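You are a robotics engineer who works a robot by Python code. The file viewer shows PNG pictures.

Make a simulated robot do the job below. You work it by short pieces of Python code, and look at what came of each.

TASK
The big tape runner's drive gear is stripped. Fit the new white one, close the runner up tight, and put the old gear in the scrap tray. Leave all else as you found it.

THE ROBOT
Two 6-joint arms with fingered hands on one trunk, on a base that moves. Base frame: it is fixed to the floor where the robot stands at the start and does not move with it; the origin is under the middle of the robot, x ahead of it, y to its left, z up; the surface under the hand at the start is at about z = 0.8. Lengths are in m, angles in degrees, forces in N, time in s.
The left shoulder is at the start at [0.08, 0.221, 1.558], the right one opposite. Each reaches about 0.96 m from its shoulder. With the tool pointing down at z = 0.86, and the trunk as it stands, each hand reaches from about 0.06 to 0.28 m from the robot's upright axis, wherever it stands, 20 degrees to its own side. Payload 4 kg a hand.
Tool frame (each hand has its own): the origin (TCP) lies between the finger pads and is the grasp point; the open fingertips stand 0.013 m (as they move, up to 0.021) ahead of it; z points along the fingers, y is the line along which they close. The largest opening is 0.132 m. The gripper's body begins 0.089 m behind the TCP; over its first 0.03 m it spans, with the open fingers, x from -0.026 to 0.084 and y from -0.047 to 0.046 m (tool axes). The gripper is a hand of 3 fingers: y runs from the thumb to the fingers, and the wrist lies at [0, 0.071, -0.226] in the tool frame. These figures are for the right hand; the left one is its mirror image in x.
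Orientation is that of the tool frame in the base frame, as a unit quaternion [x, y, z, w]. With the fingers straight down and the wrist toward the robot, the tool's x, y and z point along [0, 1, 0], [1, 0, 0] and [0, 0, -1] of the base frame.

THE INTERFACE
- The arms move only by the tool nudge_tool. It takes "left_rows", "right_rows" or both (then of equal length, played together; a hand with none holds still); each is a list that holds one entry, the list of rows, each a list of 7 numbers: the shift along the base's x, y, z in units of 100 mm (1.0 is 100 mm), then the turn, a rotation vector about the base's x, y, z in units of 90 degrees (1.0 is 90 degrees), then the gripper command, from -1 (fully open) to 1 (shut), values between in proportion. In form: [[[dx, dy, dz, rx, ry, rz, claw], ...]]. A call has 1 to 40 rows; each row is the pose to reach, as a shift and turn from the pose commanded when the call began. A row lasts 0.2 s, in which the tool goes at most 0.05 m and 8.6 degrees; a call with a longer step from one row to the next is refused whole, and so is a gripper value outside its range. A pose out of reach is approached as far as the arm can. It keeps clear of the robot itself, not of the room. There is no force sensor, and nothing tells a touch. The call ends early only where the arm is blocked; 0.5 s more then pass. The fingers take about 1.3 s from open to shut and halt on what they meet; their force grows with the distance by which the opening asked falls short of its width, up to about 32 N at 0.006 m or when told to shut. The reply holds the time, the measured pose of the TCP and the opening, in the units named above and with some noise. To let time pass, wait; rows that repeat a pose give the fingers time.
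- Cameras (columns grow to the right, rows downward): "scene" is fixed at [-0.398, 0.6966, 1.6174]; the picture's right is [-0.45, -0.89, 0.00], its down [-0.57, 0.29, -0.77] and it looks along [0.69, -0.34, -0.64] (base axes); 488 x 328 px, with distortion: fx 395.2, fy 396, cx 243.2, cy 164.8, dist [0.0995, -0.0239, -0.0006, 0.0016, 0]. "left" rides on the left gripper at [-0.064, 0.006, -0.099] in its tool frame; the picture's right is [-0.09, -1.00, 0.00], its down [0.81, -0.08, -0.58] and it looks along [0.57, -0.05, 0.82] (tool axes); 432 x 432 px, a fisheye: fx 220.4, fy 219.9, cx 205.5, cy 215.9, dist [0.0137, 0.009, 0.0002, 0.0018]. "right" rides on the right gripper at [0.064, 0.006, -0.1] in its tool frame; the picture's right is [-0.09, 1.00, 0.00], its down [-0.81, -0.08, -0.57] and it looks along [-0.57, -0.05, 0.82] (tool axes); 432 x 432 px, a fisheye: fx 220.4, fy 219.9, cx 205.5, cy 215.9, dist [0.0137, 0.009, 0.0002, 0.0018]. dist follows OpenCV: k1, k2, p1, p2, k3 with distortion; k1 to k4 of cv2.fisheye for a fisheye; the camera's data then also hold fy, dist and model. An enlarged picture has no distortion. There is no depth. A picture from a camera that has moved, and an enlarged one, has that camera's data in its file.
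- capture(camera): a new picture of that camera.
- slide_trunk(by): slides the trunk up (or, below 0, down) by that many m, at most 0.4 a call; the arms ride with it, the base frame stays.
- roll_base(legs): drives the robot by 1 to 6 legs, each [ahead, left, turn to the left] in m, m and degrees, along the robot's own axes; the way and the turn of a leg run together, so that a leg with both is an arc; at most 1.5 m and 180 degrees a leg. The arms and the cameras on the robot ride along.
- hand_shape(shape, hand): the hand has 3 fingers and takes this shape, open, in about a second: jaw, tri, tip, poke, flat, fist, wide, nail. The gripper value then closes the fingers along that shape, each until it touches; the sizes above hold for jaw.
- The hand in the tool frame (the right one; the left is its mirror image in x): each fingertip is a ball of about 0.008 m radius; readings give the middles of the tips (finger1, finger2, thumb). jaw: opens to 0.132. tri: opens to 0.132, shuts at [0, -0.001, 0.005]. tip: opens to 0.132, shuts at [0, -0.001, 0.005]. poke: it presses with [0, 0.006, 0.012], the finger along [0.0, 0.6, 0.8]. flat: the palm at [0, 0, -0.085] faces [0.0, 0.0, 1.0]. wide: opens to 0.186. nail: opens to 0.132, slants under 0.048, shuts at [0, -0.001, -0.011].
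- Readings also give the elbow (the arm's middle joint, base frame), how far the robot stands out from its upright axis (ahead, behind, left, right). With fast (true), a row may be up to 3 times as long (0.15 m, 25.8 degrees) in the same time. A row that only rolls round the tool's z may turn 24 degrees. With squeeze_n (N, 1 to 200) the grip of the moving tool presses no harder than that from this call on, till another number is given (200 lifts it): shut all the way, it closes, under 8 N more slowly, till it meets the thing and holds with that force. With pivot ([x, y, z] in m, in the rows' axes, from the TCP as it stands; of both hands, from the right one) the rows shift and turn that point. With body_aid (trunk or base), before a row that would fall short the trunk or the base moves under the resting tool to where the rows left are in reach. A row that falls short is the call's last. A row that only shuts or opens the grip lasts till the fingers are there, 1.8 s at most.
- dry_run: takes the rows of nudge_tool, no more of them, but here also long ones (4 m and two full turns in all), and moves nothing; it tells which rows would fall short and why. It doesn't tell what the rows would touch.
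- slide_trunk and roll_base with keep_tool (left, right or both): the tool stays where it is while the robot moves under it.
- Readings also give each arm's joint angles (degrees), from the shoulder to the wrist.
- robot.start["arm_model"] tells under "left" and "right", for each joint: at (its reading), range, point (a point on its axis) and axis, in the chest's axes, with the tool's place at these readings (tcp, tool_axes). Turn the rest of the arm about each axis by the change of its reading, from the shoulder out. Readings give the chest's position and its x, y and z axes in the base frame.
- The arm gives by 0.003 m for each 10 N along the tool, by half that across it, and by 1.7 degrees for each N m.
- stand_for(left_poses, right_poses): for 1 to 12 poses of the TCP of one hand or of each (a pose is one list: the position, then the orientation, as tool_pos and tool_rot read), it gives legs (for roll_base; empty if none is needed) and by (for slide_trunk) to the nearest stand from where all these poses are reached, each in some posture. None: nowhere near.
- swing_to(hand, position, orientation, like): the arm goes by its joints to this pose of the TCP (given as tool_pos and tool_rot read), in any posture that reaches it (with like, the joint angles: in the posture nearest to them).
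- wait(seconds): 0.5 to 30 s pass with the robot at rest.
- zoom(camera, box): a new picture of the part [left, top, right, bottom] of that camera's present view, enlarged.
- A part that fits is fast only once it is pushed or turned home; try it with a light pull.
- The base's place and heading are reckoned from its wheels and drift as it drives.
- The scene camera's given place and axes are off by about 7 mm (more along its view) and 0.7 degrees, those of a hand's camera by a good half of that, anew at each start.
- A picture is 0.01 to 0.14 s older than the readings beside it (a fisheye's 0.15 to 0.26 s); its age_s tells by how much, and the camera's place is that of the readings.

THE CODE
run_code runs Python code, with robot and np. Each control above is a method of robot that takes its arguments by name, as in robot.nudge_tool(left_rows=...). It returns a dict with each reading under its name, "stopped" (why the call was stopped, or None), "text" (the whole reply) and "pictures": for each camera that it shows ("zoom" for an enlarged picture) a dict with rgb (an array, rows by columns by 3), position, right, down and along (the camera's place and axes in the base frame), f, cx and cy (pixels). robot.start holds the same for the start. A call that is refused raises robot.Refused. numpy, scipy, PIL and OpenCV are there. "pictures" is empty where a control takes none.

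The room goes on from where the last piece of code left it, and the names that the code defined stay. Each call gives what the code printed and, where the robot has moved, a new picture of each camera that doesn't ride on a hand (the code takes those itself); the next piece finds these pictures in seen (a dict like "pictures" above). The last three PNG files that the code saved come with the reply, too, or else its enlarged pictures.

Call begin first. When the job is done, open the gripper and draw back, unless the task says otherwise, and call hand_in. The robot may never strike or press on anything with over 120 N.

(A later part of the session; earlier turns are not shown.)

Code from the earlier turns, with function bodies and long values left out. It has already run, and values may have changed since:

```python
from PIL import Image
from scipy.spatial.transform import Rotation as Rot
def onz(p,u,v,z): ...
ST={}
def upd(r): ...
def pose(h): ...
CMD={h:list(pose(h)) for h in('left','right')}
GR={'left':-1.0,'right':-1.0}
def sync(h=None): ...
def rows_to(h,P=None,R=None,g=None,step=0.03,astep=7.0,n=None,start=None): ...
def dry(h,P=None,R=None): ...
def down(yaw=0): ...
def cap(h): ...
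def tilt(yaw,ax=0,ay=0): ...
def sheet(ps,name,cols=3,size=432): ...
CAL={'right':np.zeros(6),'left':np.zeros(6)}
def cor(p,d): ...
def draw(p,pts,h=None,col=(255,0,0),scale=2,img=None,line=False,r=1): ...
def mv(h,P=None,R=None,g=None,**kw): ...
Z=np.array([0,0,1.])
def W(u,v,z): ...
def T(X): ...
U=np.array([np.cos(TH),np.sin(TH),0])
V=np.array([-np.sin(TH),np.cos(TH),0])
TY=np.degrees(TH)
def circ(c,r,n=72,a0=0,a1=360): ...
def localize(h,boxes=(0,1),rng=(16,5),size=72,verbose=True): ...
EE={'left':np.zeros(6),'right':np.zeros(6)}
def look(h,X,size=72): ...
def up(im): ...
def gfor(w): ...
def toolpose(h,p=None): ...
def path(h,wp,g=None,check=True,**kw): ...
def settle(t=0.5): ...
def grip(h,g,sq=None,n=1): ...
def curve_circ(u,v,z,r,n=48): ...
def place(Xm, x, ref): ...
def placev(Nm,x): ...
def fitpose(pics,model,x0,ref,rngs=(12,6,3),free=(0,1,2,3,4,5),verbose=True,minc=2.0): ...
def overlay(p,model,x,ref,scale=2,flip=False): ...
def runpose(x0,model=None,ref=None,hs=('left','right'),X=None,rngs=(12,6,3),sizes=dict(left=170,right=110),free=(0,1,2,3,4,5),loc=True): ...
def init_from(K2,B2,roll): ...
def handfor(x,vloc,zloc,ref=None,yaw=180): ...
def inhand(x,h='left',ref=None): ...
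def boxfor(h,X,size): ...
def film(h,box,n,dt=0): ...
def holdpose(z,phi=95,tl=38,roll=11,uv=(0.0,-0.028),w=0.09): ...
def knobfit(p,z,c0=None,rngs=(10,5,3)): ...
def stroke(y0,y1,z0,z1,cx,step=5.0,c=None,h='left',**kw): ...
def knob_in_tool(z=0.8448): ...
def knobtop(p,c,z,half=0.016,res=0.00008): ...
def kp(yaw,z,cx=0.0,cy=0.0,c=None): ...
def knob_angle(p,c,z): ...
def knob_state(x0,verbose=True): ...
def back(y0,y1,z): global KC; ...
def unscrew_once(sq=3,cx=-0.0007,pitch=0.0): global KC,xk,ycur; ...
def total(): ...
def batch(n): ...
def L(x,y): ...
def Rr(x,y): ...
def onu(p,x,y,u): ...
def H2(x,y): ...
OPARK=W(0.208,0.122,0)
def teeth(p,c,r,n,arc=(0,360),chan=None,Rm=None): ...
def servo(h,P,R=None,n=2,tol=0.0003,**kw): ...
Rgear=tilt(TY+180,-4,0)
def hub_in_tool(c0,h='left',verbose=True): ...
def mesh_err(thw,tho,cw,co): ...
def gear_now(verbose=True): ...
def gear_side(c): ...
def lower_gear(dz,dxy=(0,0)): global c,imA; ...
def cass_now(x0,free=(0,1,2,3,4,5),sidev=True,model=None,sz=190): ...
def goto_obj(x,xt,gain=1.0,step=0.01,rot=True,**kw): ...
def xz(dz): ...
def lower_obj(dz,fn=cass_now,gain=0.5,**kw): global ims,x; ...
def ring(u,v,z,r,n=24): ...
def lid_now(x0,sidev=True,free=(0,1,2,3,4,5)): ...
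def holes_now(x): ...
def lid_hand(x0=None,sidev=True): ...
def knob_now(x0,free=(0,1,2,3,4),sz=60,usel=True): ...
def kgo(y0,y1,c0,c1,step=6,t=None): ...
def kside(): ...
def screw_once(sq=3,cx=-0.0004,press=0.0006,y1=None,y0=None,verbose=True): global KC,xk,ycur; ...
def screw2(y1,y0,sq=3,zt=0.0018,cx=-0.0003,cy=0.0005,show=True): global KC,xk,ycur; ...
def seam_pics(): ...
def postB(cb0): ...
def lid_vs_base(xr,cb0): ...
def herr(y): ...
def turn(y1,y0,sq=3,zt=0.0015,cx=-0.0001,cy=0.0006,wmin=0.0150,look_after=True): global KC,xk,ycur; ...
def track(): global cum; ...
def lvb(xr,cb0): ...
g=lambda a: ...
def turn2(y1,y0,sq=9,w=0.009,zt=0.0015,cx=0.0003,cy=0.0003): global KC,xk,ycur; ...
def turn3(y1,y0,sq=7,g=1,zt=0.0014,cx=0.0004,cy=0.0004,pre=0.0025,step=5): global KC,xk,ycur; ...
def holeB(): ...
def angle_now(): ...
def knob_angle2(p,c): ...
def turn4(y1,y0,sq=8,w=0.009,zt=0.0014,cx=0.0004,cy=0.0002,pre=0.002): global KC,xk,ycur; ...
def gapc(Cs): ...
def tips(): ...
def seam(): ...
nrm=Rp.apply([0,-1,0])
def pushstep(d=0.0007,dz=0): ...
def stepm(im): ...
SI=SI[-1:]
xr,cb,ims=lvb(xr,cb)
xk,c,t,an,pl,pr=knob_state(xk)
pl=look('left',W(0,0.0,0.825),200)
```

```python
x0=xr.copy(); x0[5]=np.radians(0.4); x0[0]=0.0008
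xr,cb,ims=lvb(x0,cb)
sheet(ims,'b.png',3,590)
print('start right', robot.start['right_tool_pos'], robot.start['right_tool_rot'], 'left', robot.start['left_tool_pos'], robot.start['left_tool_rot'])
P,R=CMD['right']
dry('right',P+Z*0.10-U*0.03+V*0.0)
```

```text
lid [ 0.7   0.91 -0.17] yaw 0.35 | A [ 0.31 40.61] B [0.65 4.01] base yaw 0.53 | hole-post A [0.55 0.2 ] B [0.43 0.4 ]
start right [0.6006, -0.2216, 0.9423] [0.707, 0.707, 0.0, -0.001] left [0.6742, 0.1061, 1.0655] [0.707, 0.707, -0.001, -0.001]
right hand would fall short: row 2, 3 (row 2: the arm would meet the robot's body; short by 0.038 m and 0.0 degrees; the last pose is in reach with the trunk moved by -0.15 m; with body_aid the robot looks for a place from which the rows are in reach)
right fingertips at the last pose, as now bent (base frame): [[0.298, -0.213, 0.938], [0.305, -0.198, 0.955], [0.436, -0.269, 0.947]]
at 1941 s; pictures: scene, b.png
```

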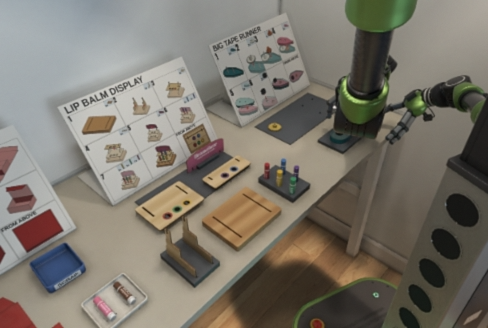

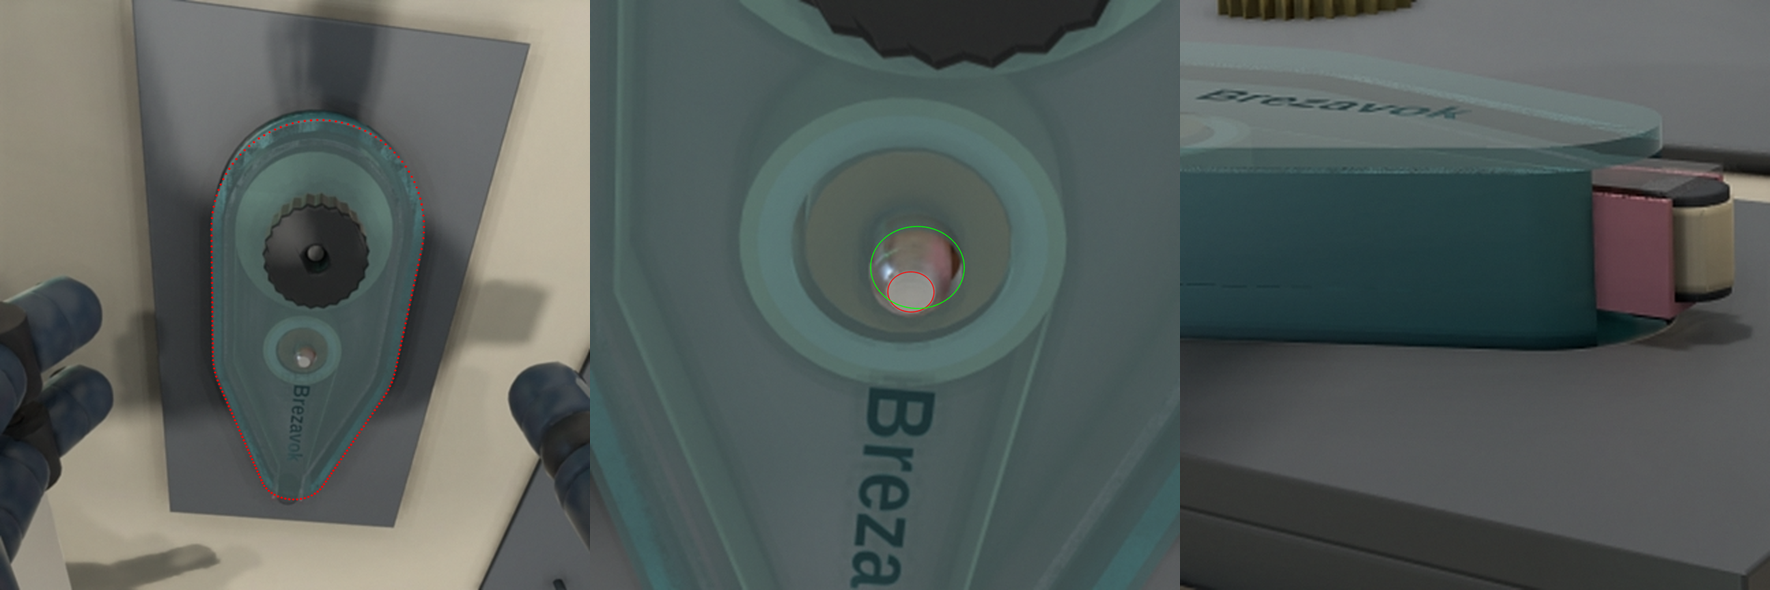

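```python
mv('left',W(0,0.02,0.89),quiet=True)
mv('left',OPARK+Z*0.89,Rgear,g=gfor(0.05),quiet=True)
mv('left',OPARK+Z*0.845,Rgear,g=gfor(0.028),quiet=True); settle(1)
localize('left')
c,t,p,c2,t2=hub_in_tool(OPARK+Z*0.8196)
sheet([cap('left'),draw(p,circ(c,0.00783)),up(look('right',OPARK+Z*0.82,60))],'a.png',3,590)
```

```text
loc left edges 10 e [-0.6  -1.76  1.32  0.67 -0.79  0.42] med mrad 0.1
bore uvz [209.19 122.7  819.6 ] in tool [-1.16 -1.56 27.81] | by size [210.48 123.98 820.78] [-2.44 -2.77 26.54]
at 1946 s; pictures: scene, a.png
```

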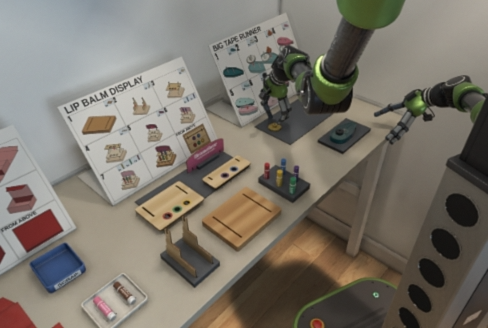

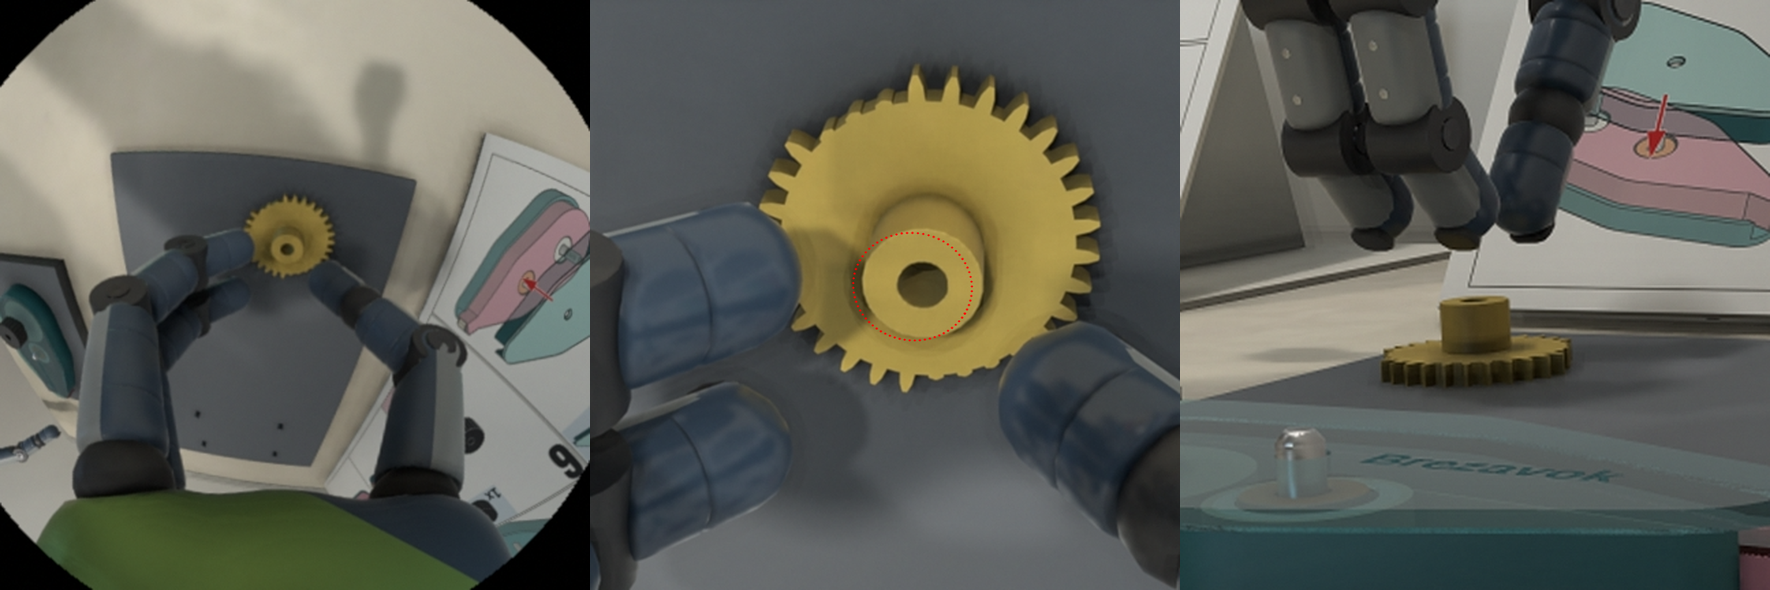

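```python
c,t,p,c2,t2=hub_in_tool(np.r_[c2[:2],0.8196])
im0=draw(p,circ(c,0.00783))
hub=c.copy()
Pg=np.r_[(hub-Rgear.apply([0,-0.001,0.005]))[:2],0.8255]
localize('left',verbose=False); Ps,_=toolpose('left'); err=Ps-CMD['left'][0]
mv('left',Pg-err+Z*0.006,n=3,quiet=True); servo('left',Pg+Z*0.006,n=1)
mv('left',CMD['left'][0]-Z*0.006,n=2,quiet=True); servo('left',Pg,n=2)
c,t,p,c2,t2=hub_in_tool(hub)
sheet([im0,draw(p,circ(c,0.00783)),up(look('right',OPARK+Z*0.82,60))],'a.png',3,590)
```

```text
bore uvz [210.47 123.35 819.6 ] in tool [-1.81 -2.84 27.72] | by size [210.47 123.95 820.66] [-2.4  -2.76 26.66]
servo left-over uvz [-0.08 -0.43  0.16]
servo left-over uvz [ 0.6   0.36 -0.55]
bore uvz [210.22 123.59 819.6 ] in tool [ 0.1  -0.18  5.35] | by size [210.23 123.52 819.4 ] [ 0.17 -0.2   5.54]
at 1951 s; pictures: scene, a.png
```

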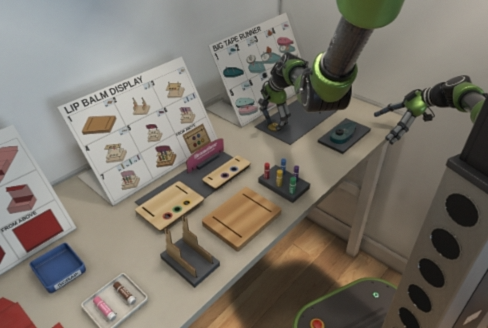

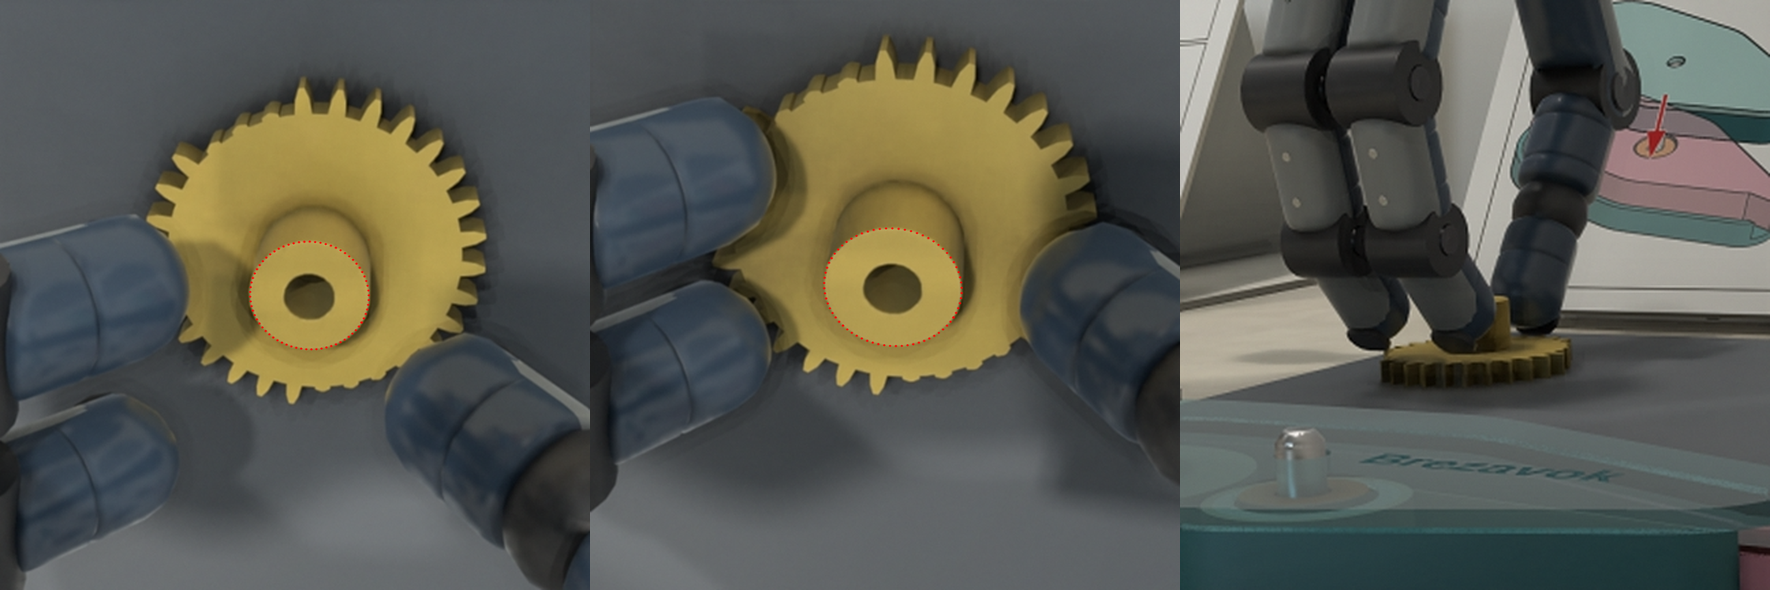

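```python
grip('left',1,1); settle()
c,t,p0,c2,t2=hub_in_tool(c)
mv('left',CMD['left'][0]+Z*0.012,n=4,quiet=True); settle(1)
localize('left',verbose=False)
c,t,p,c2,t2=hub_in_tool(c+Z*0.012); print(ST['left_grip_width'],ST['left_fingertips'])
sheet([p0,draw(p,circ(c,0.00783)),up(look('right',OPARK+Z*0.82,60))],'a.png',3,590)
```

```text
left grip 0.0086 [[-0.0114, 0.0103, 0.0053], [0.0119, 0.0107, 0.0045], [0.0003, -0.0145, 0.0032]] None
bore uvz [209.1 123.8 819.6] in tool [-0.09  0.84  5.43] | by size [209.05 123.72 819.38] [-0.    0.87  5.65]
bore uvz [208.75 123.25 831.6 ] in tool [0.17 0.91 5.85] | by size [208.67 122.22 829.79] [1.2  0.87 7.67]
0.0085 [[-0.0114, 0.0103, 0.0053], [0.0116, 0.0107, 0.0054], [0.0003, -0.0145, 0.0032]]
at 1955 s; pictures: scene, a.png
```

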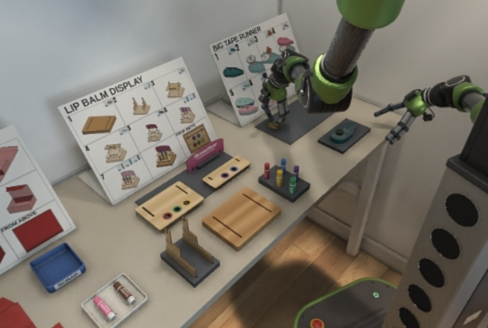

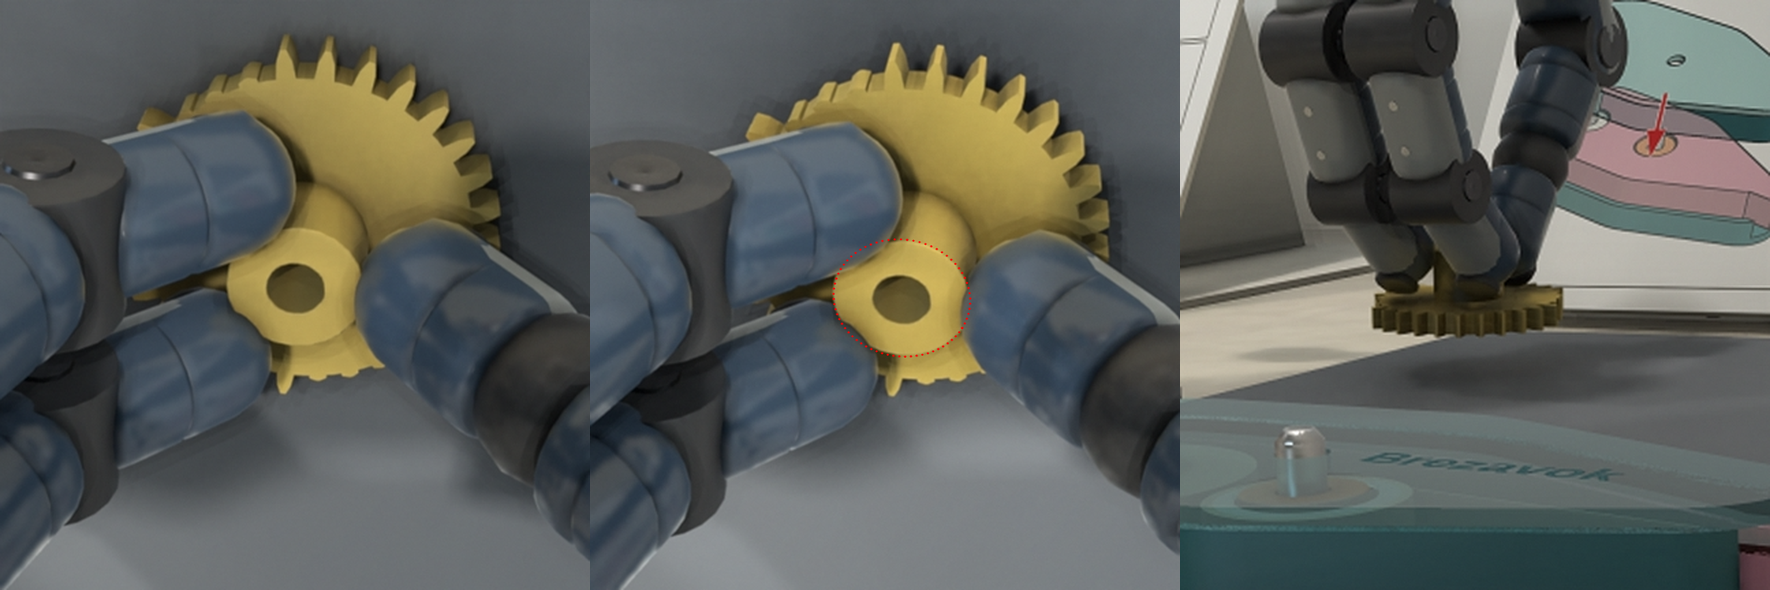

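```python
sc=robot.capture(camera='scene')['pictures']['scene']
zt_=robot.zoom(camera='scene',box=[10,215,130,328-0])['pictures']['zoom']
Image.fromarray(zt_['rgb']).resize((900,int(900*zt_['rgb'].shape[0]/zt_['rgb'].shape[1])),Image.LANCZOS).save('a.png')
print(zt_['rgb'].shape)
P,R=CMD['right']
for cand in (W(-0.03,-0.05,1.0),W(0.0,-0.05,1.03),W(0.03,-0.06,1.05)):
    print(T(cand)); dry('right',cand)
```

```text
(327, 488, 3)
[-0.03 -0.05  1.  ]
right hand would fall short: row 2, 3, 4, 5 (row 2: joint 6 at its end (1 is at the shoulder); short by 0.007 m and 0.0 degrees; another posture of the arm reaches the last pose; with body_aid the robot looks for a place from which the rows are in reach)
right fingertips at the last pose, as now bent (base frame): [[0.38, -0.157, 0.988], [0.387, -0.141, 1.005], [0.518, -0.212, 0.997]]
[ 0.   -0.05  1.03]
right hand would fall short: row 2, 3, 4, 5, 6 (row 2: joint 6 at its end (1 is at the shoulder); short by 0.01 m and 0.0 degrees; another posture of the arm reaches the last pose; with body_aid the robot looks for a place from which the rows are in reach)
right fingertips at the last pose, as now bent (base frame): [[0.408, -0.146, 1.018], [0.415, -0.131, 1.035], [0.546, -0.202, 1.027]]
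[ 0.03 -0.06  1.05]
right hand would fall short: row 2, 3, 4, 5, 6 (row 2: joint 6 at its end (1 is at the shoulder); short by 0.021 m and 0.0 degrees; another posture of the arm reaches the last pose; with body_aid the robot looks for a place from which the rows are in reach)
right fingertips at the last pose, as now bent (base frame): [[0.439, -0.145, 1.038], [0.446, -0.129, 1.055], [0.578, -0.2, 1.047]]
at 1955 s; pictures: scene, a.png
```

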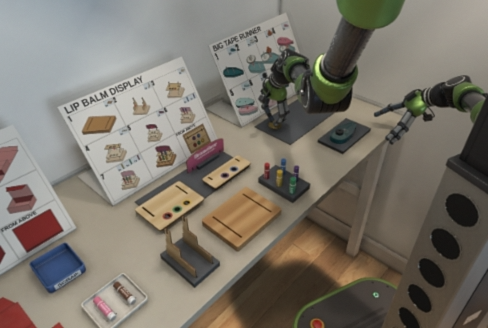

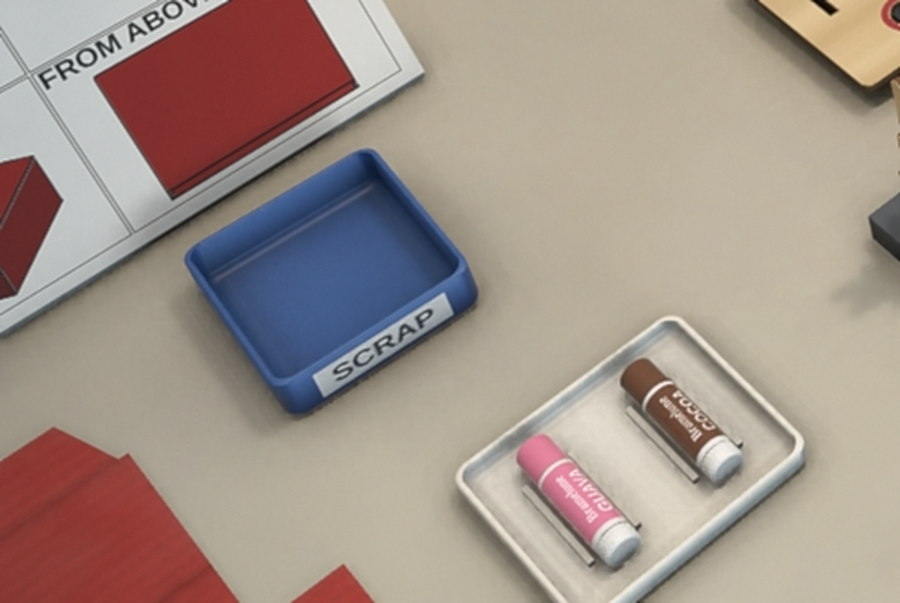

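```python
zc=cor(zt_,'scene') if 'scene' in CAL else zt_
k=488/900
rim=[(370,147),(470,262),(280,387),(183,257)]; bot=[(478,300),(297,416)]
print('bottom',[T(onz(zc,u*k,v*k,0.7996)).round(4) for u,v in bot])
for zz in (0.82,0.83,0.84): print(zz,[T(onz(zc,u*k,v*k,zz)).round(4)[:2] for u,v in rim])
print('board base',[T(onz(zc,u*k,v*k,0.7996)).round(4) for u,v in [(425,80),(0,340)]])
P,R=CMD['right']
def dry_path(h,wps):
    rows=[]; st=None
    for Pw,Rw in wps:
        r_,Pq,Rq,_=rows_to(h,Pw,Rw,None,0.04,8,start=st); rows+=r_; st=(Pq,Rq)
    print(len(rows),robot.dry_run(**{h+'_rows':[rows]})['text'])
dry_path('right',[(W(-0.085,-0.07,0.875),R),(W(-0.04,-0.06,0.95),down(125)),(W(-0.03,-0.06,1.03),down(90))])
```

```text
bottom [array([0.1647, 0.9   , 0.7996]), array([0.1684, 0.9844, 0.7996])]
0.82 [array([0.2623, 0.8935]), array([0.1686, 0.896 ]), array([0.1699, 0.9847]), array([0.2655, 0.9821])]
0.83 [array([0.2526, 0.8957]), array([0.1601, 0.8982]), array([0.1614, 0.9858]), array([0.2558, 0.9832])]
0.84 [array([0.2429, 0.8979]), array([0.1515, 0.9005]), array([0.1528, 0.9869]), array([0.246 , 0.9843])]
board base [array([0.3014, 0.8489, 0.7996]), array([0.3014, 1.0555, 0.7996])]
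13 right hand would fall short: row 2, 3, 4, 5, 6, 7, 8, 9, 10, 11, 12, 13 (row 2: joint 6 at its end (1 is at the shoulder); short by 0.008 m and 4.0 degrees; no clear posture reaches the last pose from here; it does with the base 0.0 m ahead and 0.1 to the left; it does with the tool turned by [11.0, -11.0, 0.0] degrees about the base axes; with body_aid the robot looks for a place from which the rows are in reach)
right fingertips at the last pose, as now bent (base frame): [[0.44, -0.119, 1.025], [0.464, -0.119, 1.025], [0.453, -0.268, 1.026]]
at 1955 s; pictures: scene
```

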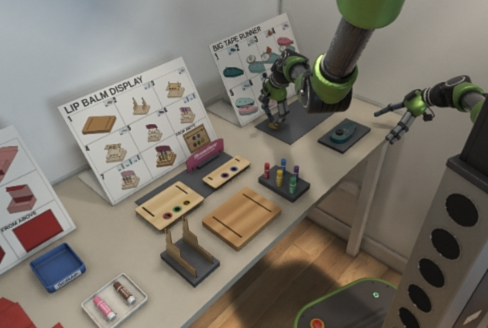

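```python
AM=robot.start['arm_model']
def fk(h,q,chest=None):
    m=AM[h]; Cp=np.array(ST['chest position'] if chest is None else chest); CA=np.array(ST['chest axes']).T
    Rr=Rot.identity(); t=np.zeros(3); pts=[]
    for i in range(7):
        a=np.array(m['axis'][i],float); p_=np.array(m['point'][i],float)
        pts.append(Rr.apply(p_)+t)
        if np.linalg.norm(a)<0.5: continue
        Ri=Rot.from_rotvec(a/np.linalg.norm(a)*np.radians(q[i]-m['at'][i]))
        t=t+Rr.apply(p_-Ri.apply(p_)); Rr=Rr*Ri
    Pt=Rr.apply(m['tcp'])+t; Rt=Rot.from_matrix(CA)*Rr*Rot.from_matrix(np.array(m['tool_axes']).T)
    return Cp+CA@Pt,Rt,Cp+np.array(pts)@CA.T
q0=np.array(ST['right_joint angles'])
Pf,Rf,pts=fk('right',q0); print(Pf,ST['right_tool_pos'],np.degrees((Rf*pose('right')[1].inv()).magnitude())); print(T(pts).round(3))
for q1 in ([30,-10,0,105,40,-70,130],[25,0,0,105,20,-85,100],[20,10,0,95,10,-90,90]):
    print(q1)
    for s in np.linspace(0,1,5):
        Pf,Rf,pts=fk('right',q0+(np.array(q1)-q0)*s); tp=Pf+Rf.apply([[0,0.08,0.013],[0,-0.08,0.013],[0.09,0,-0.1]])
        print('  ',T(Pf).round(3),'wrist',T(pts[5]).round(3),'elbow',T(pts[3]).round(3),'tips',T(tp).round(3).tolist())
```

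```text
[ 0.3916 -0.2303  0.8518] [0.3939, -0.2313, 0.8501] 0.18438484719223
[[-0.391  0.046  1.592]
 [-0.391  0.046  1.488]
 [-0.415  0.08   1.384]
 [-0.45   0.131  1.126]
 [-0.394  0.051  1.064]
 [-0.264 -0.134  1.011]
 [-0.205 -0.14   0.973]]
[30, -10, 0, 105, 40, -70, 130]
   [-0.1   -0.074  0.852] wrist [-0.264 -0.134  1.011] elbow [-0.45   0.131  1.126] tips [[-0.149, -0.01, 0.842], [-0.037, -0.124, 0.843], [-0.195, -0.168, 0.859]]
   [-0.098 -0.093  0.857] wrist [-0.244 -0.154  1.032] elbow [-0.441  0.115  1.121] tips [[-0.158, -0.042, 0.84], [-0.028, -0.133, 0.853], [-0.175, -0.2, 0.884]]
   [-0.097 -0.116  0.865] wrist [-0.226 -0.171  1.055] elbow [-0.43   0.099  1.117] tips [[-0.166, -0.079, 0.843], [-0.021, -0.144, 0.863], [-0.154, -0.228, 0.912]]
   [-0.096 -0.143  0.876] wrist [-0.207 -0.186  1.08 ] elbow [-0.419  0.083  1.114] tips [[-0.17, -0.12, 0.853], [-0.016, -0.158, 0.874], [-0.132, -0.253, 0.943]]
   [-0.094 -0.171  0.891] wrist [-0.19  -0.199  1.105] elbow [-0.408  0.067  1.112] tips [[-0.172, -0.164, 0.87], [-0.013, -0.174, 0.886], [-0.109, -0.274, 0.976]]
[25, 0, 0, 105, 20, -85, 100]
   [-0.1   -0.074  0.852] wrist [-0.264 -0.134  1.011] elbow [-0.45   0.131  1.126] tips [[-0.149, -0.01, 0.842], [-0.037, -0.124, 0.843], [-0.195, -0.168, 0.859]]
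   [-0.103 -0.112  0.851] wrist [-0.228 -0.166  1.044] elbow [-0.432  0.101  1.118] tips [[-0.172, -0.074, 0.831], [-0.027, -0.141, 0.847], [-0.16, -0.224, 0.899]]
   [-0.103 -0.165  0.864] wrist [-0.193 -0.192  1.081] elbow [-0.412  0.072  1.113] tips [[-0.182, -0.157, 0.845], [-0.023, -0.169, 0.857], [-0.118, -0.268, 0.949]]
   [-0.098 -0.223  0.893] wrist [-0.159 -0.211  1.122] elbow [-0.389  0.044  1.112] tips [[-0.176, -0.243, 0.886], [-0.021, -0.206, 0.875], [-0.073, -0.297, 1.002]]
   [-0.087 -0.277  0.939] wrist [-0.126 -0.225  1.166] elbow [-0.364  0.019  1.114] tips [[-0.156, -0.318, 0.949], [-0.02, -0.246, 0.905], [-0.031, -0.312, 1.056]]
[20, 10, 0, 95, 10, -90, 90]
   [-0.1   -0.074  0.852] wrist [-0.264 -0.134  1.011] elbow [-0.45   0.131  1.126] tips [[-0.149, -0.01, 0.842], [-0.037, -0.124, 0.843], [-0.195, -0.168, 0.859]]
   [-0.1   -0.122  0.841] wrist [-0.214 -0.175  1.041] elbow [-0.423  0.087  1.115] tips [[-0.172, -0.09, 0.822], [-0.022, -0.146, 0.835], [-0.147, -0.235, 0.897]]
   [-0.093 -0.19   0.854] wrist [-0.161 -0.207  1.079] elbow [-0.391  0.046  1.112] tips [[-0.173, -0.194, 0.841], [-0.013, -0.184, 0.84], [-0.086, -0.285, 0.948]]
   [-0.073 -0.26   0.893] wrist [-0.107 -0.23   1.125] elbow [-0.353  0.01   1.115] tips [[-0.146, -0.295, 0.899], [-0.003, -0.233, 0.863], [-0.021, -0.314, 1.005]]
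   [-0.042 -0.321  0.956] wrist [-0.055 -0.243  1.178] elbow [-0.312 -0.021  1.126] tips [[-0.097, -0.373, 0.983], [0.009, -0.282, 0.906], [0.039, -0.325, 1.063]]
at 1955 s; pictures: none, as the robot has not moved
```

```python
def jpath(h,q1,n=12):
    q0=np.array(ST[h+'_joint angles']); P0,R0,_=fk(h,q0); Pc,Rc=CMD[h]; wp=[]
    for s in np.arange(1,n+1)/n:
        Pf,Rf,pts=fk(h,q0+(np.array(q1)-q0)*s); wp.append((Pf+(Pc-P0),Rf*R0.inv()*Rc))
    return wp
def drywp(h,wp):
    P0,R0=CMD[h]; rows=[[*map(float,(p_-P0)*10),*map(float,(r_*R0.inv()).as_rotvec()/(np.pi/2)),float(GR[h])] for p_,r_ in wp]
    print(robot.dry_run(**{h+'_rows':[rows]})['text'])
for q1 in ([28,-5,0,108,50,-60,150],[25,0,0,105,45,-65,145],[26,5,0,100,50,-70,150]):
    print(q1)
    for s in np.linspace(0,1,4):
        Pf,Rf,pts=fk('right',q0+(np.array(q1)-q0)*s); tp=Pf+Rf.apply([[0,0.08,0.013],[0,-0.08,0.013],[0.09,0,-0.1]])
        print('  ',T(Pf).round(3),'wrist',T(pts[5]).round(3),'tips',T(tp).round(3).tolist())
    drywp('right',jpath('right',q1))
```

```text
[28, -5, 0, 108, 50, -60, 150]
   [-0.1   -0.074  0.852] wrist [-0.264 -0.134  1.011] tips [[-0.149, -0.01, 0.842], [-0.037, -0.124, 0.843], [-0.195, -0.168, 0.859]]
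   [-0.065 -0.114  0.891] wrist [-0.227 -0.169  1.053] tips [[-0.121, -0.06, 0.87], [0.004, -0.157, 0.892], [-0.149, -0.217, 0.911]]
   [-0.031 -0.149  0.935] wrist [-0.193 -0.196  1.101] tips [[-0.091, -0.106, 0.904], [0.042, -0.184, 0.945], [-0.104, -0.257, 0.97]]
   [ 0.002 -0.179  0.985] wrist [-0.161 -0.215  1.152] tips [[-0.062, -0.147, 0.946], [0.077, -0.204, 1.002], [-0.062, -0.287, 1.035]]
every row is in reach
right fingertips at the last pose, as now bent (base frame): [[0.461, -0.299, 0.949], [0.458, -0.277, 0.958], [0.599, -0.293, 1.005]]
[25, 0, 0, 105, 45, -65, 145]
   [-0.1   -0.074  0.852] wrist [-0.264 -0.134  1.011] tips [[-0.149, -0.01, 0.842], [-0.037, -0.124, 0.843], [-0.195, -0.168, 0.859]]
   [-0.061 -0.117  0.887] wrist [-0.216 -0.175  1.055] tips [[-0.121, -0.067, 0.865], [0.01, -0.156, 0.888], [-0.139, -0.224, 0.912]]
   [-0.022 -0.157  0.929] wrist [-0.17  -0.206  1.108] tips [[-0.089, -0.122, 0.899], [0.054, -0.183, 0.937], [-0.082, -0.268, 0.976]]
   [ 0.017 -0.191  0.981] wrist [-0.126 -0.225  1.166] tips [[-0.054, -0.173, 0.944], [0.096, -0.204, 0.993], [-0.027, -0.298, 1.049]]
every row is in reach
right fingertips at the last pose, as now bent (base frame): [[0.48, -0.319, 0.949], [0.474, -0.296, 0.955], [0.617, -0.286, 0.998]]
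[26, 5, 0, 100, 50, -70, 150]
   [-0.1   -0.074  0.852] wrist [-0.264 -0.134  1.011] tips [[-0.149, -0.01, 0.842], [-0.037, -0.124, 0.843], [-0.195, -0.168, 0.859]]
   [-0.054 -0.117  0.891] wrist [-0.211 -0.185  1.054] tips [[-0.113, -0.066, 0.872], [0.017, -0.156, 0.891], [-0.131, -0.226, 0.91]]
   [-0.009 -0.155  0.938] wrist [-0.159 -0.225  1.108] tips [[-0.076, -0.118, 0.911], [0.067, -0.181, 0.944], [-0.068, -0.271, 0.972]]
   [ 0.033 -0.186  0.994] wrist [-0.108 -0.253  1.171] tips [[-0.038, -0.164, 0.961], [0.113, -0.199, 1.004], [-0.008, -0.304, 1.043]]
every row is in reach
right fingertips at the last pose, as now bent (base frame): [[0.492, -0.305, 0.963], [0.487, -0.284, 0.973], [0.632, -0.277, 1.008]]
at 1955 s; pictures: scene
```

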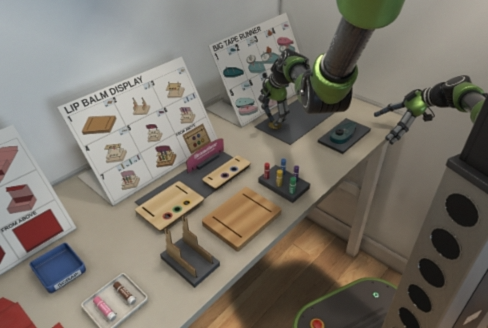

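```python
for q1 in ([8,-3,0,112,55,-55,155],[5,0,0,108,50,-60,150]):
    print(q1)
    for s in np.linspace(0,1,6):
        Pf,Rf,pts=fk('right',q0+(np.array(q1)-q0)*s); tp=Pf+Rf.apply([[0,0.08,0.013],[0,-0.08,0.013],[0.09,0,-0.1]])
        print('  ',T(Pf).round(3),'wrist',T(pts[5]).round(3),'tips',T(tp).round(3).tolist())
    drywp('right',jpath('right',q1))
print('left arm',T(fk('left',ST['left_joint angles'])[2]).round(3))
```

```text
[8, -3, 0, 112, 55, -55, 155]
   [-0.1   -0.074  0.852] wrist [-0.264 -0.134  1.011] tips [[-0.149, -0.01, 0.842], [-0.037, -0.124, 0.843], [-0.195, -0.168, 0.859]]
   [-0.06  -0.084  0.886] wrist [-0.225 -0.149  1.042] tips [[-0.116, -0.028, 0.868], [0.009, -0.127, 0.886], [-0.144, -0.188, 0.898]]
   [-0.019 -0.084  0.924] wrist [-0.186 -0.154  1.076] tips [[-0.079, -0.037, 0.898], [0.054, -0.119, 0.932], [-0.092, -0.196, 0.941]]
   [ 0.021 -0.076  0.965] wrist [-0.148 -0.152  1.112] tips [[-0.042, -0.038, 0.931], [0.097, -0.101, 0.98], [-0.04, -0.193, 0.987]]
   [ 0.059 -0.058  1.009] wrist [-0.112 -0.141  1.149] tips [[-0.005, -0.031, 0.967], [0.135, -0.073, 1.032], [0.009, -0.18, 1.037]]
   [ 0.093 -0.032  1.055] wrist [-0.08  -0.124  1.188] tips [[0.03, -0.015, 1.006], [0.168, -0.037, 1.084], [0.054, -0.157, 1.088]]
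every row is in reach
right fingertips at the last pose, as now bent (base frame): [[0.504, -0.142, 1.008], [0.494, -0.123, 1.019], [0.626, -0.108, 1.087]]
[5, 0, 0, 108, 50, -60, 150]
   [-0.1   -0.074  0.852] wrist [-0.264 -0.134  1.011] tips [[-0.149, -0.01, 0.842], [-0.037, -0.124, 0.843], [-0.195, -0.168, 0.859]]
   [-0.061 -0.081  0.88 ] wrist [-0.221 -0.15   1.04 ] tips [[-0.119, -0.028, 0.862], [0.009, -0.122, 0.879], [-0.142, -0.188, 0.895]]
   [-0.02  -0.08   0.911] wrist [-0.176 -0.155  1.073] tips [[-0.085, -0.038, 0.886], [0.055, -0.11, 0.917], [-0.085, -0.196, 0.935]]
   [ 0.021 -0.071  0.946] wrist [-0.132 -0.151  1.108] tips [[-0.048, -0.042, 0.913], [0.099, -0.088, 0.958], [-0.028, -0.192, 0.979]]
   [ 0.06  -0.053  0.984] wrist [-0.09  -0.138  1.145] tips [[-0.009, -0.037, 0.945], [0.139, -0.058, 1.001], [0.026, -0.176, 1.027]]
   [ 0.097 -0.026  1.024] wrist [-0.052 -0.116  1.184] tips [[0.029, -0.024, 0.98], [0.174, -0.019, 1.047], [0.076, -0.148, 1.077]]
every row is in reach
right fingertips at the last pose, as now bent (base frame): [[0.507, -0.148, 0.983], [0.495, -0.129, 0.991], [0.626, -0.088, 1.05]]
left arm [[-0.236  0.459  1.592]
 [-0.235  0.459  1.489]
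 [-0.203  0.431  1.384]
 [-0.1    0.344  1.156]
 [-0.022  0.277  1.103]
 [ 0.153  0.127  1.069]
 [ 0.194  0.127  1.013]]
at 1955 s; pictures: scene
```

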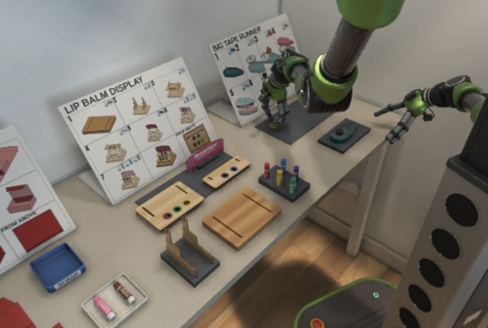

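```python
qs=[q0,np.array([23,-16,0,105,57,-51,157.]),np.array([8,-7,0,116,55,-55,155.])]
P0,R0,_=fk('right',q0); Pc,Rc=CMD['right']; wp=[]
for a_,b_,n_ in ((qs[0],qs[1],6),(qs[1],qs[2],9)):
    for s in np.arange(1,n_+1)/n_:
        Pf,Rf,pts=fk('right',a_+(b_-a_)*s); wp.append((Pf+(Pc-P0),Rf*R0.inv()*Rc)); tp=Pf+Rf.apply([[0,0.08,0.013],[0,-0.08,0.013],[0.09,0,-0.1]])
        if len(wp)%3==0: print('  ',T(Pf).round(3),'wrist',T(pts[5]).round(3),'tips',T(tp).round(3).tolist())
r=path('right',wp); print(r['stopped'],ST['right_joint angles'],T(np.array(ST['right_tool_pos'])))
localize('left',verbose=False); Pn,Rn=toolpose('left')
c,t,p,c2,t2=hub_in_tool(Pn+Rn.apply([0,0.0009,0.0056])); print(ST['left_grip_width'])
sheet([cap('right'),draw(p,circ(c,0.00783))],'a.png',2,590)
```

```text
[-0.063 -0.077  0.886] wrist [-0.228 -0.143  1.042] tips [[-0.119, -0.021, 0.868], [0.006, -0.12, 0.885], [-0.147, -0.181, 0.897]]
   [-0.026 -0.071  0.922] wrist [-0.192 -0.144  1.074] tips [[-0.086, -0.024, 0.896], [0.048, -0.105, 0.929], [-0.098, -0.183, 0.938]]
   [ 0.01  -0.062  0.965] wrist [-0.159 -0.14   1.111] tips [[-0.054, -0.024, 0.93], [0.085, -0.087, 0.979], [-0.051, -0.18, 0.986]]
   [ 0.042 -0.044  1.009] wrist [-0.129 -0.128  1.149] tips [[-0.022, -0.017, 0.967], [0.118, -0.059, 1.031], [-0.008, -0.166, 1.036]]
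   [ 0.07  -0.02   1.055] wrist [-0.103 -0.111  1.188] tips [[0.007, -0.003, 1.006], [0.145, -0.025, 1.084], [0.031, -0.144, 1.088]]
None [7.7, -7.2, 0.0, 116.6, 53.9, -54.7, 156.2] [ 0.0734 -0.0214  1.0535]
bore uvz [208.71 123.33 831.7 ] in tool [0.06 0.88 5.6 ] | by size [208.64 122.02 829.46] [1.36 0.8  7.84]
0.0085
at 1959 s; pictures: scene, a.png
```

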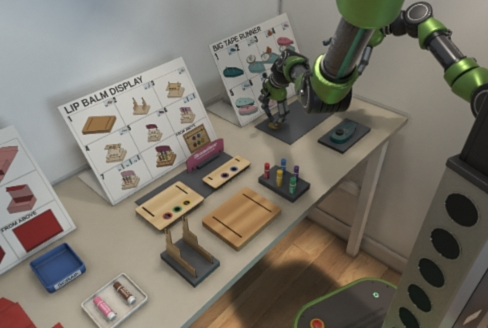

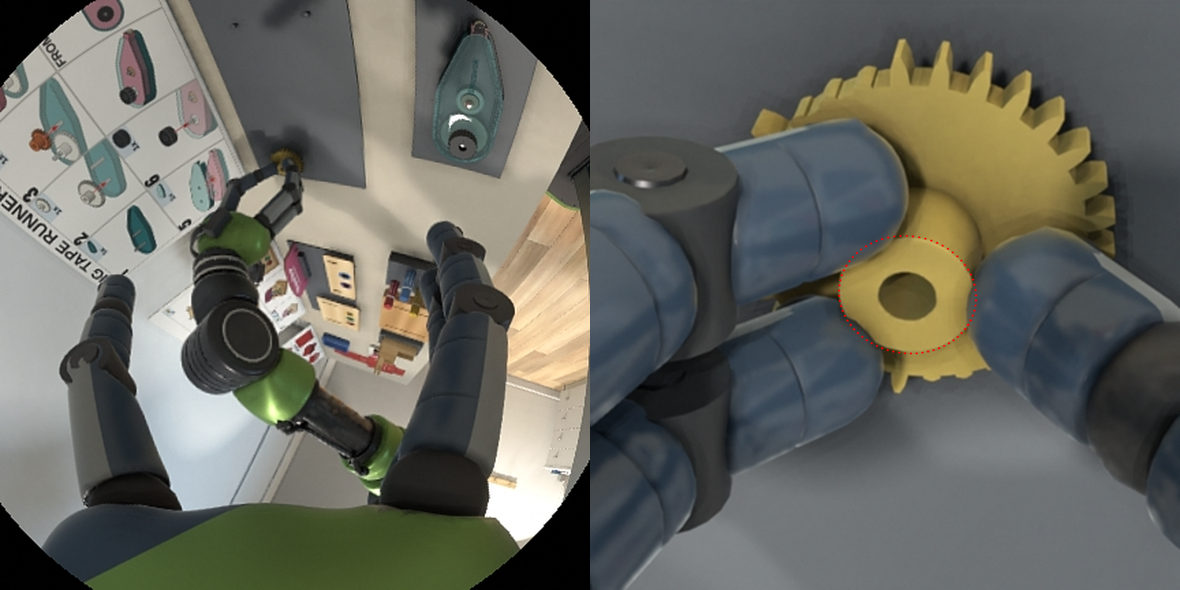

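```python
mv('left',W(0.19,0.13,0.88),step=0.012,quiet=True)
mv('left',W(0.16,0.17,0.93),step=0.015,quiet=True); settle()
r=upd(robot.slide_trunk(by=-0.10,keep_tool='left')); print(r['stopped'],ST['chest position'],T(np.array(ST['left_tool_pos'])),T(np.array(ST['right_tool_pos'])),ST['left_grip_width'])
sync()
TRAY=W(0.2125,0.940,0.80)
Rt=tilt(-118,-4,0)
def seg(P0,R0,P1,R1,n):
    dv=(R1*R0.inv()).as_rotvec(); return [(P0+(P1-P0)*s,Rot.from_rotvec(dv*s)*R0) for s in np.arange(1,n+1)/n]
P0,R0=CMD['left']
wp=seg(P0,R0,W(0.16,0.80,0.93),Rt,24)+seg(W(0.16,0.80,0.93),Rt,TRAY+Z*0.11,Rt,6)
drywp('left',wp+seg(TRAY+Z*0.11,Rt,TRAY+Z*0.02,Rt,4))
sheet([cap('left'),cap('right')],'a.png',2,590)
```

```text
None [0.0032, -0.0011, 1.3908] [0.1621 0.1688 0.9322] [ 0.0735 -0.0207  0.9546] 0.0085
left hand would fall short: row 18, 19, 20, 21, 22, 23, 24, 25, 26, 27, 28, 29, 30, 31, 32, 33, 34 (row 18: joint 6 at its end (1 is at the shoulder); short by 0.027 m and 1.0 degrees; another posture of the arm reaches the last pose; with body_aid the robot looks for a place from which the rows are in reach)
left fingertips at the last pose, as now bent (base frame): [[0.31, 0.825, 0.815], [0.331, 0.813, 0.814], [0.332, 0.841, 0.815]]
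at 1964 s; pictures: scene, a.png
```

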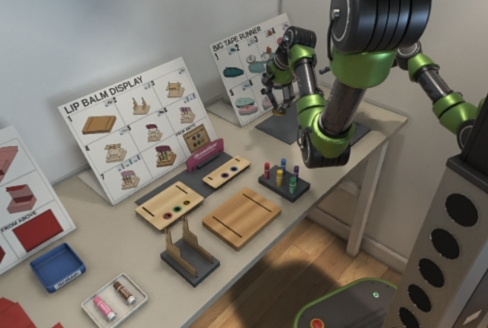

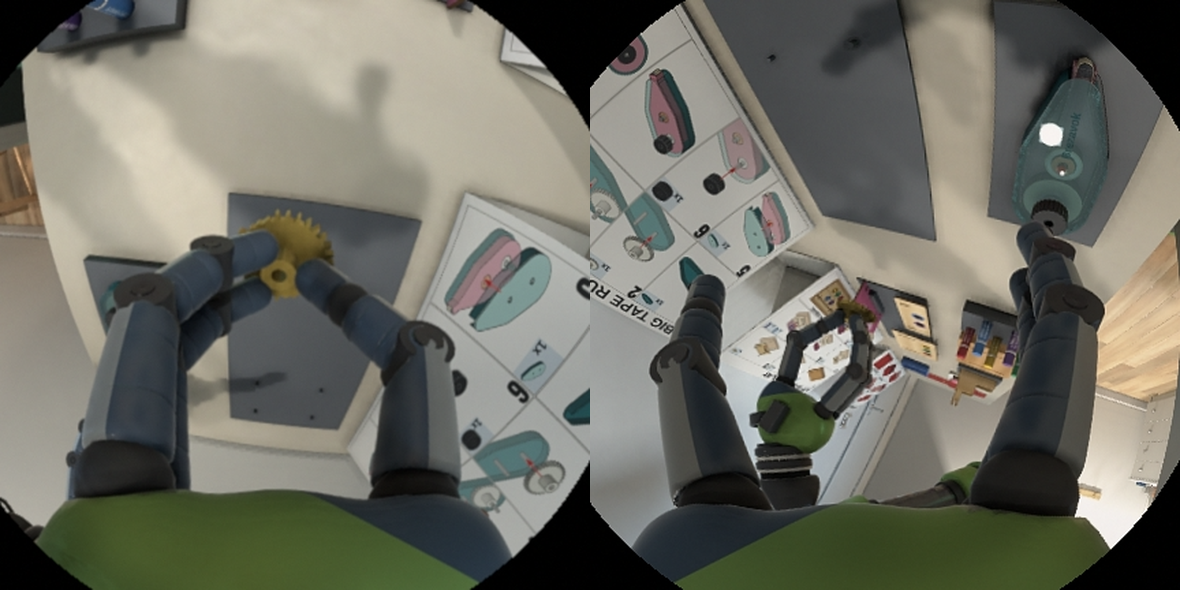

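```python
print(ST['left_joint angles'])
def plan(yaw):
    Rt=tilt(yaw,-4,0); P0,R0=CMD['left']; wp=[]
    sh=np.array([0.077,0.2203]); h0=np.degrees(np.arctan2(*(P0[:2]-sh)[::-1])); h1=np.degrees(np.arctan2(*(TRAY[:2]-sh)[::-1]))
    pts=[P0+(W(0.16,0.80,0.93)-P0)*s for s in np.arange(1,25)/24]+[W(0.16,0.80,0.93)+(TRAY+Z*0.11-W(0.16,0.80,0.93))*s for s in np.arange(1,7)/6]
    for p_ in pts:
        s=(np.degrees(np.arctan2(*(p_[:2]-sh)[::-1]))-h0)/(h1-h0); wp.append((p_,tilt(TY-180+(yaw-(TY-180))*min(s,1),-4,0)))
    return wp,Rt
for yaw in (-70,-80):
    wp,Rt=plan(yaw); drywp('left',wp+seg(TRAY+Z*0.11,Rt,TRAY+Z*0.02,Rt,4))
```

```text
[-19.8, 13.6, 0.0, 104.7, -22.5, -89.5, -145.0]
every row is in reach
left fingertips at the last pose, as now bent (base frame): [[0.318, 0.815, 0.815], [0.34, 0.822, 0.814], [0.321, 0.842, 0.815]]
every row is in reach
left fingertips at the last pose, as now bent (base frame): [[0.315, 0.816, 0.815], [0.339, 0.82, 0.814], [0.323, 0.842, 0.815]]
at 1964 s; pictures: scene
```

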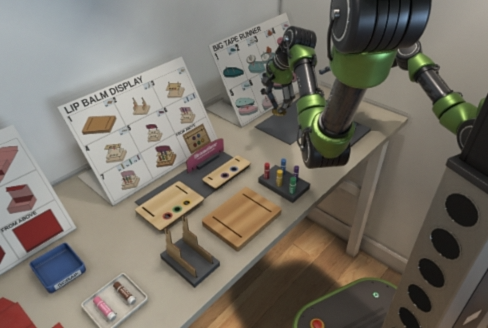

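```python
wp,Rt=plan(-72)
fine=[]; prev=tuple(CMD['left'])
for w_ in wp: fine+=seg(prev[0],prev[1],w_[0],w_[1],2); prev=w_
r=path('left',fine[:26]); print(r['stopped'],T(np.array(ST['left_tool_pos'])),T(np.array(ST['left_elbow'])),ST['left_grip_width'])
i1=cap('left')
if not r['stopped'] and ST['left_grip_width']>0.007:
    r=path('left',fine[26:]); settle(1); print(r['stopped'],T(np.array(ST['left_tool_pos'])),T(np.array(ST['left_elbow'])),ST['left_grip_width'],ST['left_joint angles'])
i2=cap('left')
sheet([i1,i2],'a.png',2,864)
```

```text
None [0.1614 0.5115 0.9315] [-0.1923  0.4593  1.0154] 0.0085
None [0.211  0.9414 0.9068] [-0.0398  0.6464  1.1253] 0.0085 [64.9, 39.5, 0.0, 59.1, -25.0, -72.1, -134.8]
at 1980 s; pictures: scene, a.png
```

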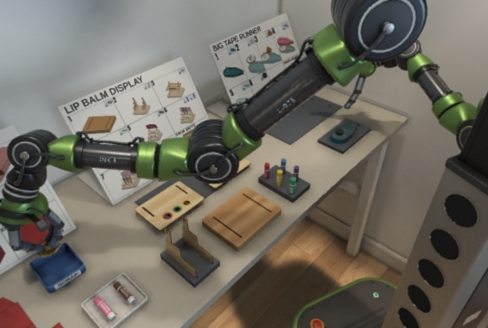

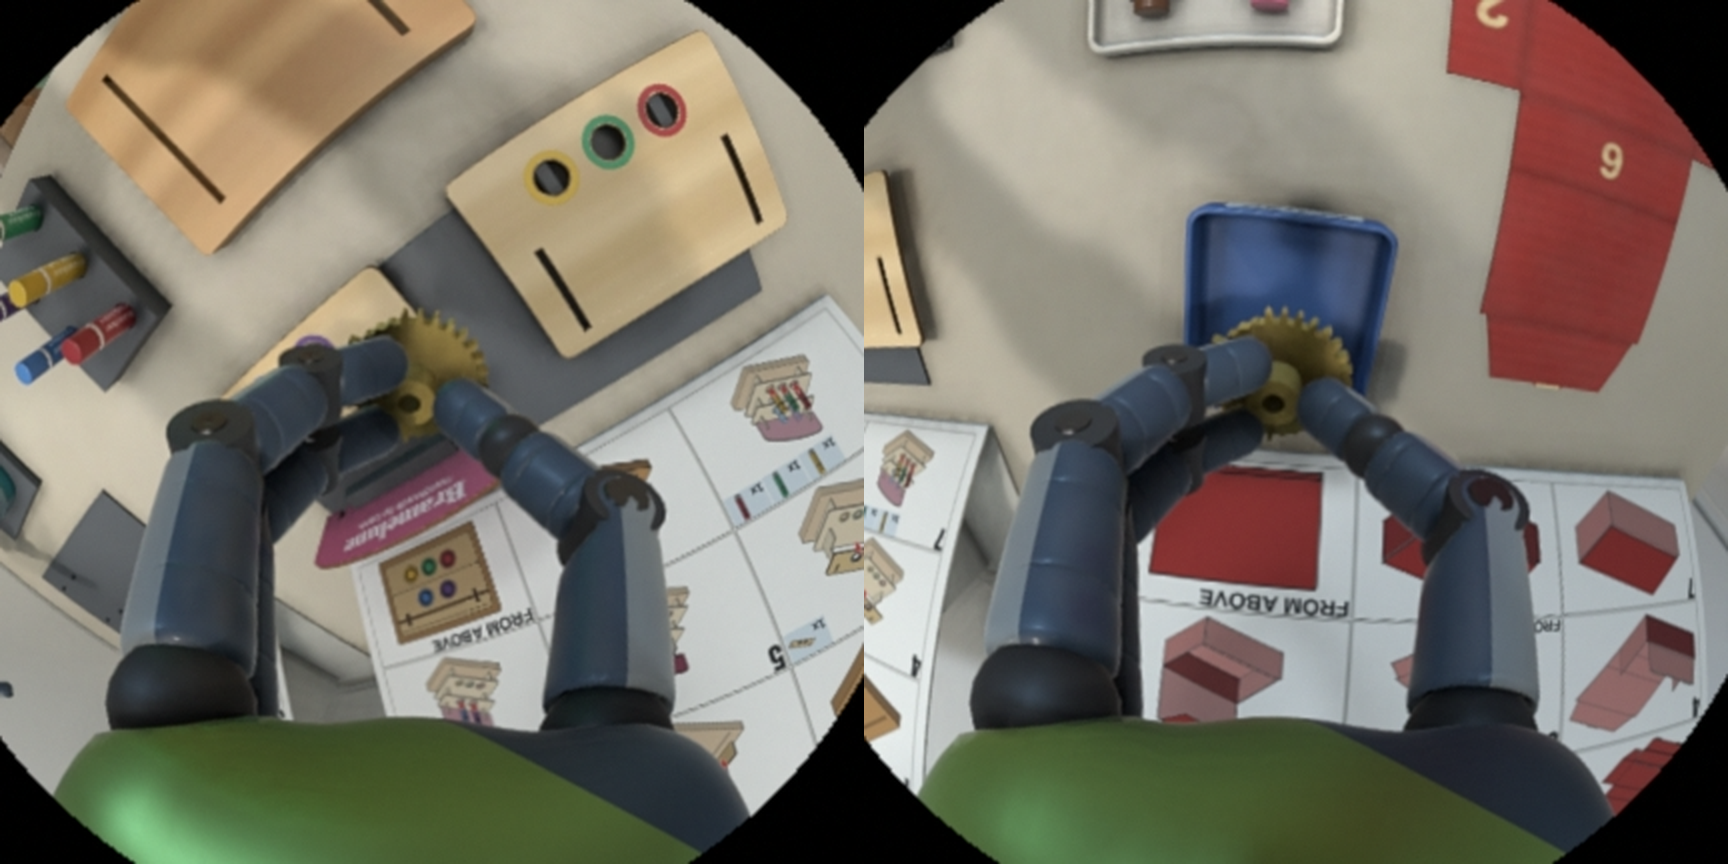

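```python
EE['left']=np.zeros(6)
p=look('left',TRAY+Z*0.02,170)
cs=np.array([W(0.164,0.897,0.825),W(0.165,0.985,0.825),W(0.26,0.983,0.825),W(0.257,0.895,0.825)])
line=np.concatenate([np.linspace(cs[i],cs[(i+1)%4],30) for i in range(4)])
im=draw(p,line); print(np.shape(im),p['rgb'].shape)
Image.fromarray(np.asarray(im)).save('a.png')
zs=robot.zoom(camera='scene',box=[5,215,125,310])['pictures']['zoom']
Image.fromarray(zs['rgb']).resize((976,int(976*zs['rgb'].shape[0]/zs['rgb'].shape[1])),Image.LANCZOS).save('b.png')
```

```text
(864, 864, 3) (432, 432, 3)
at 1980 s; pictures: a.png, b.png
```

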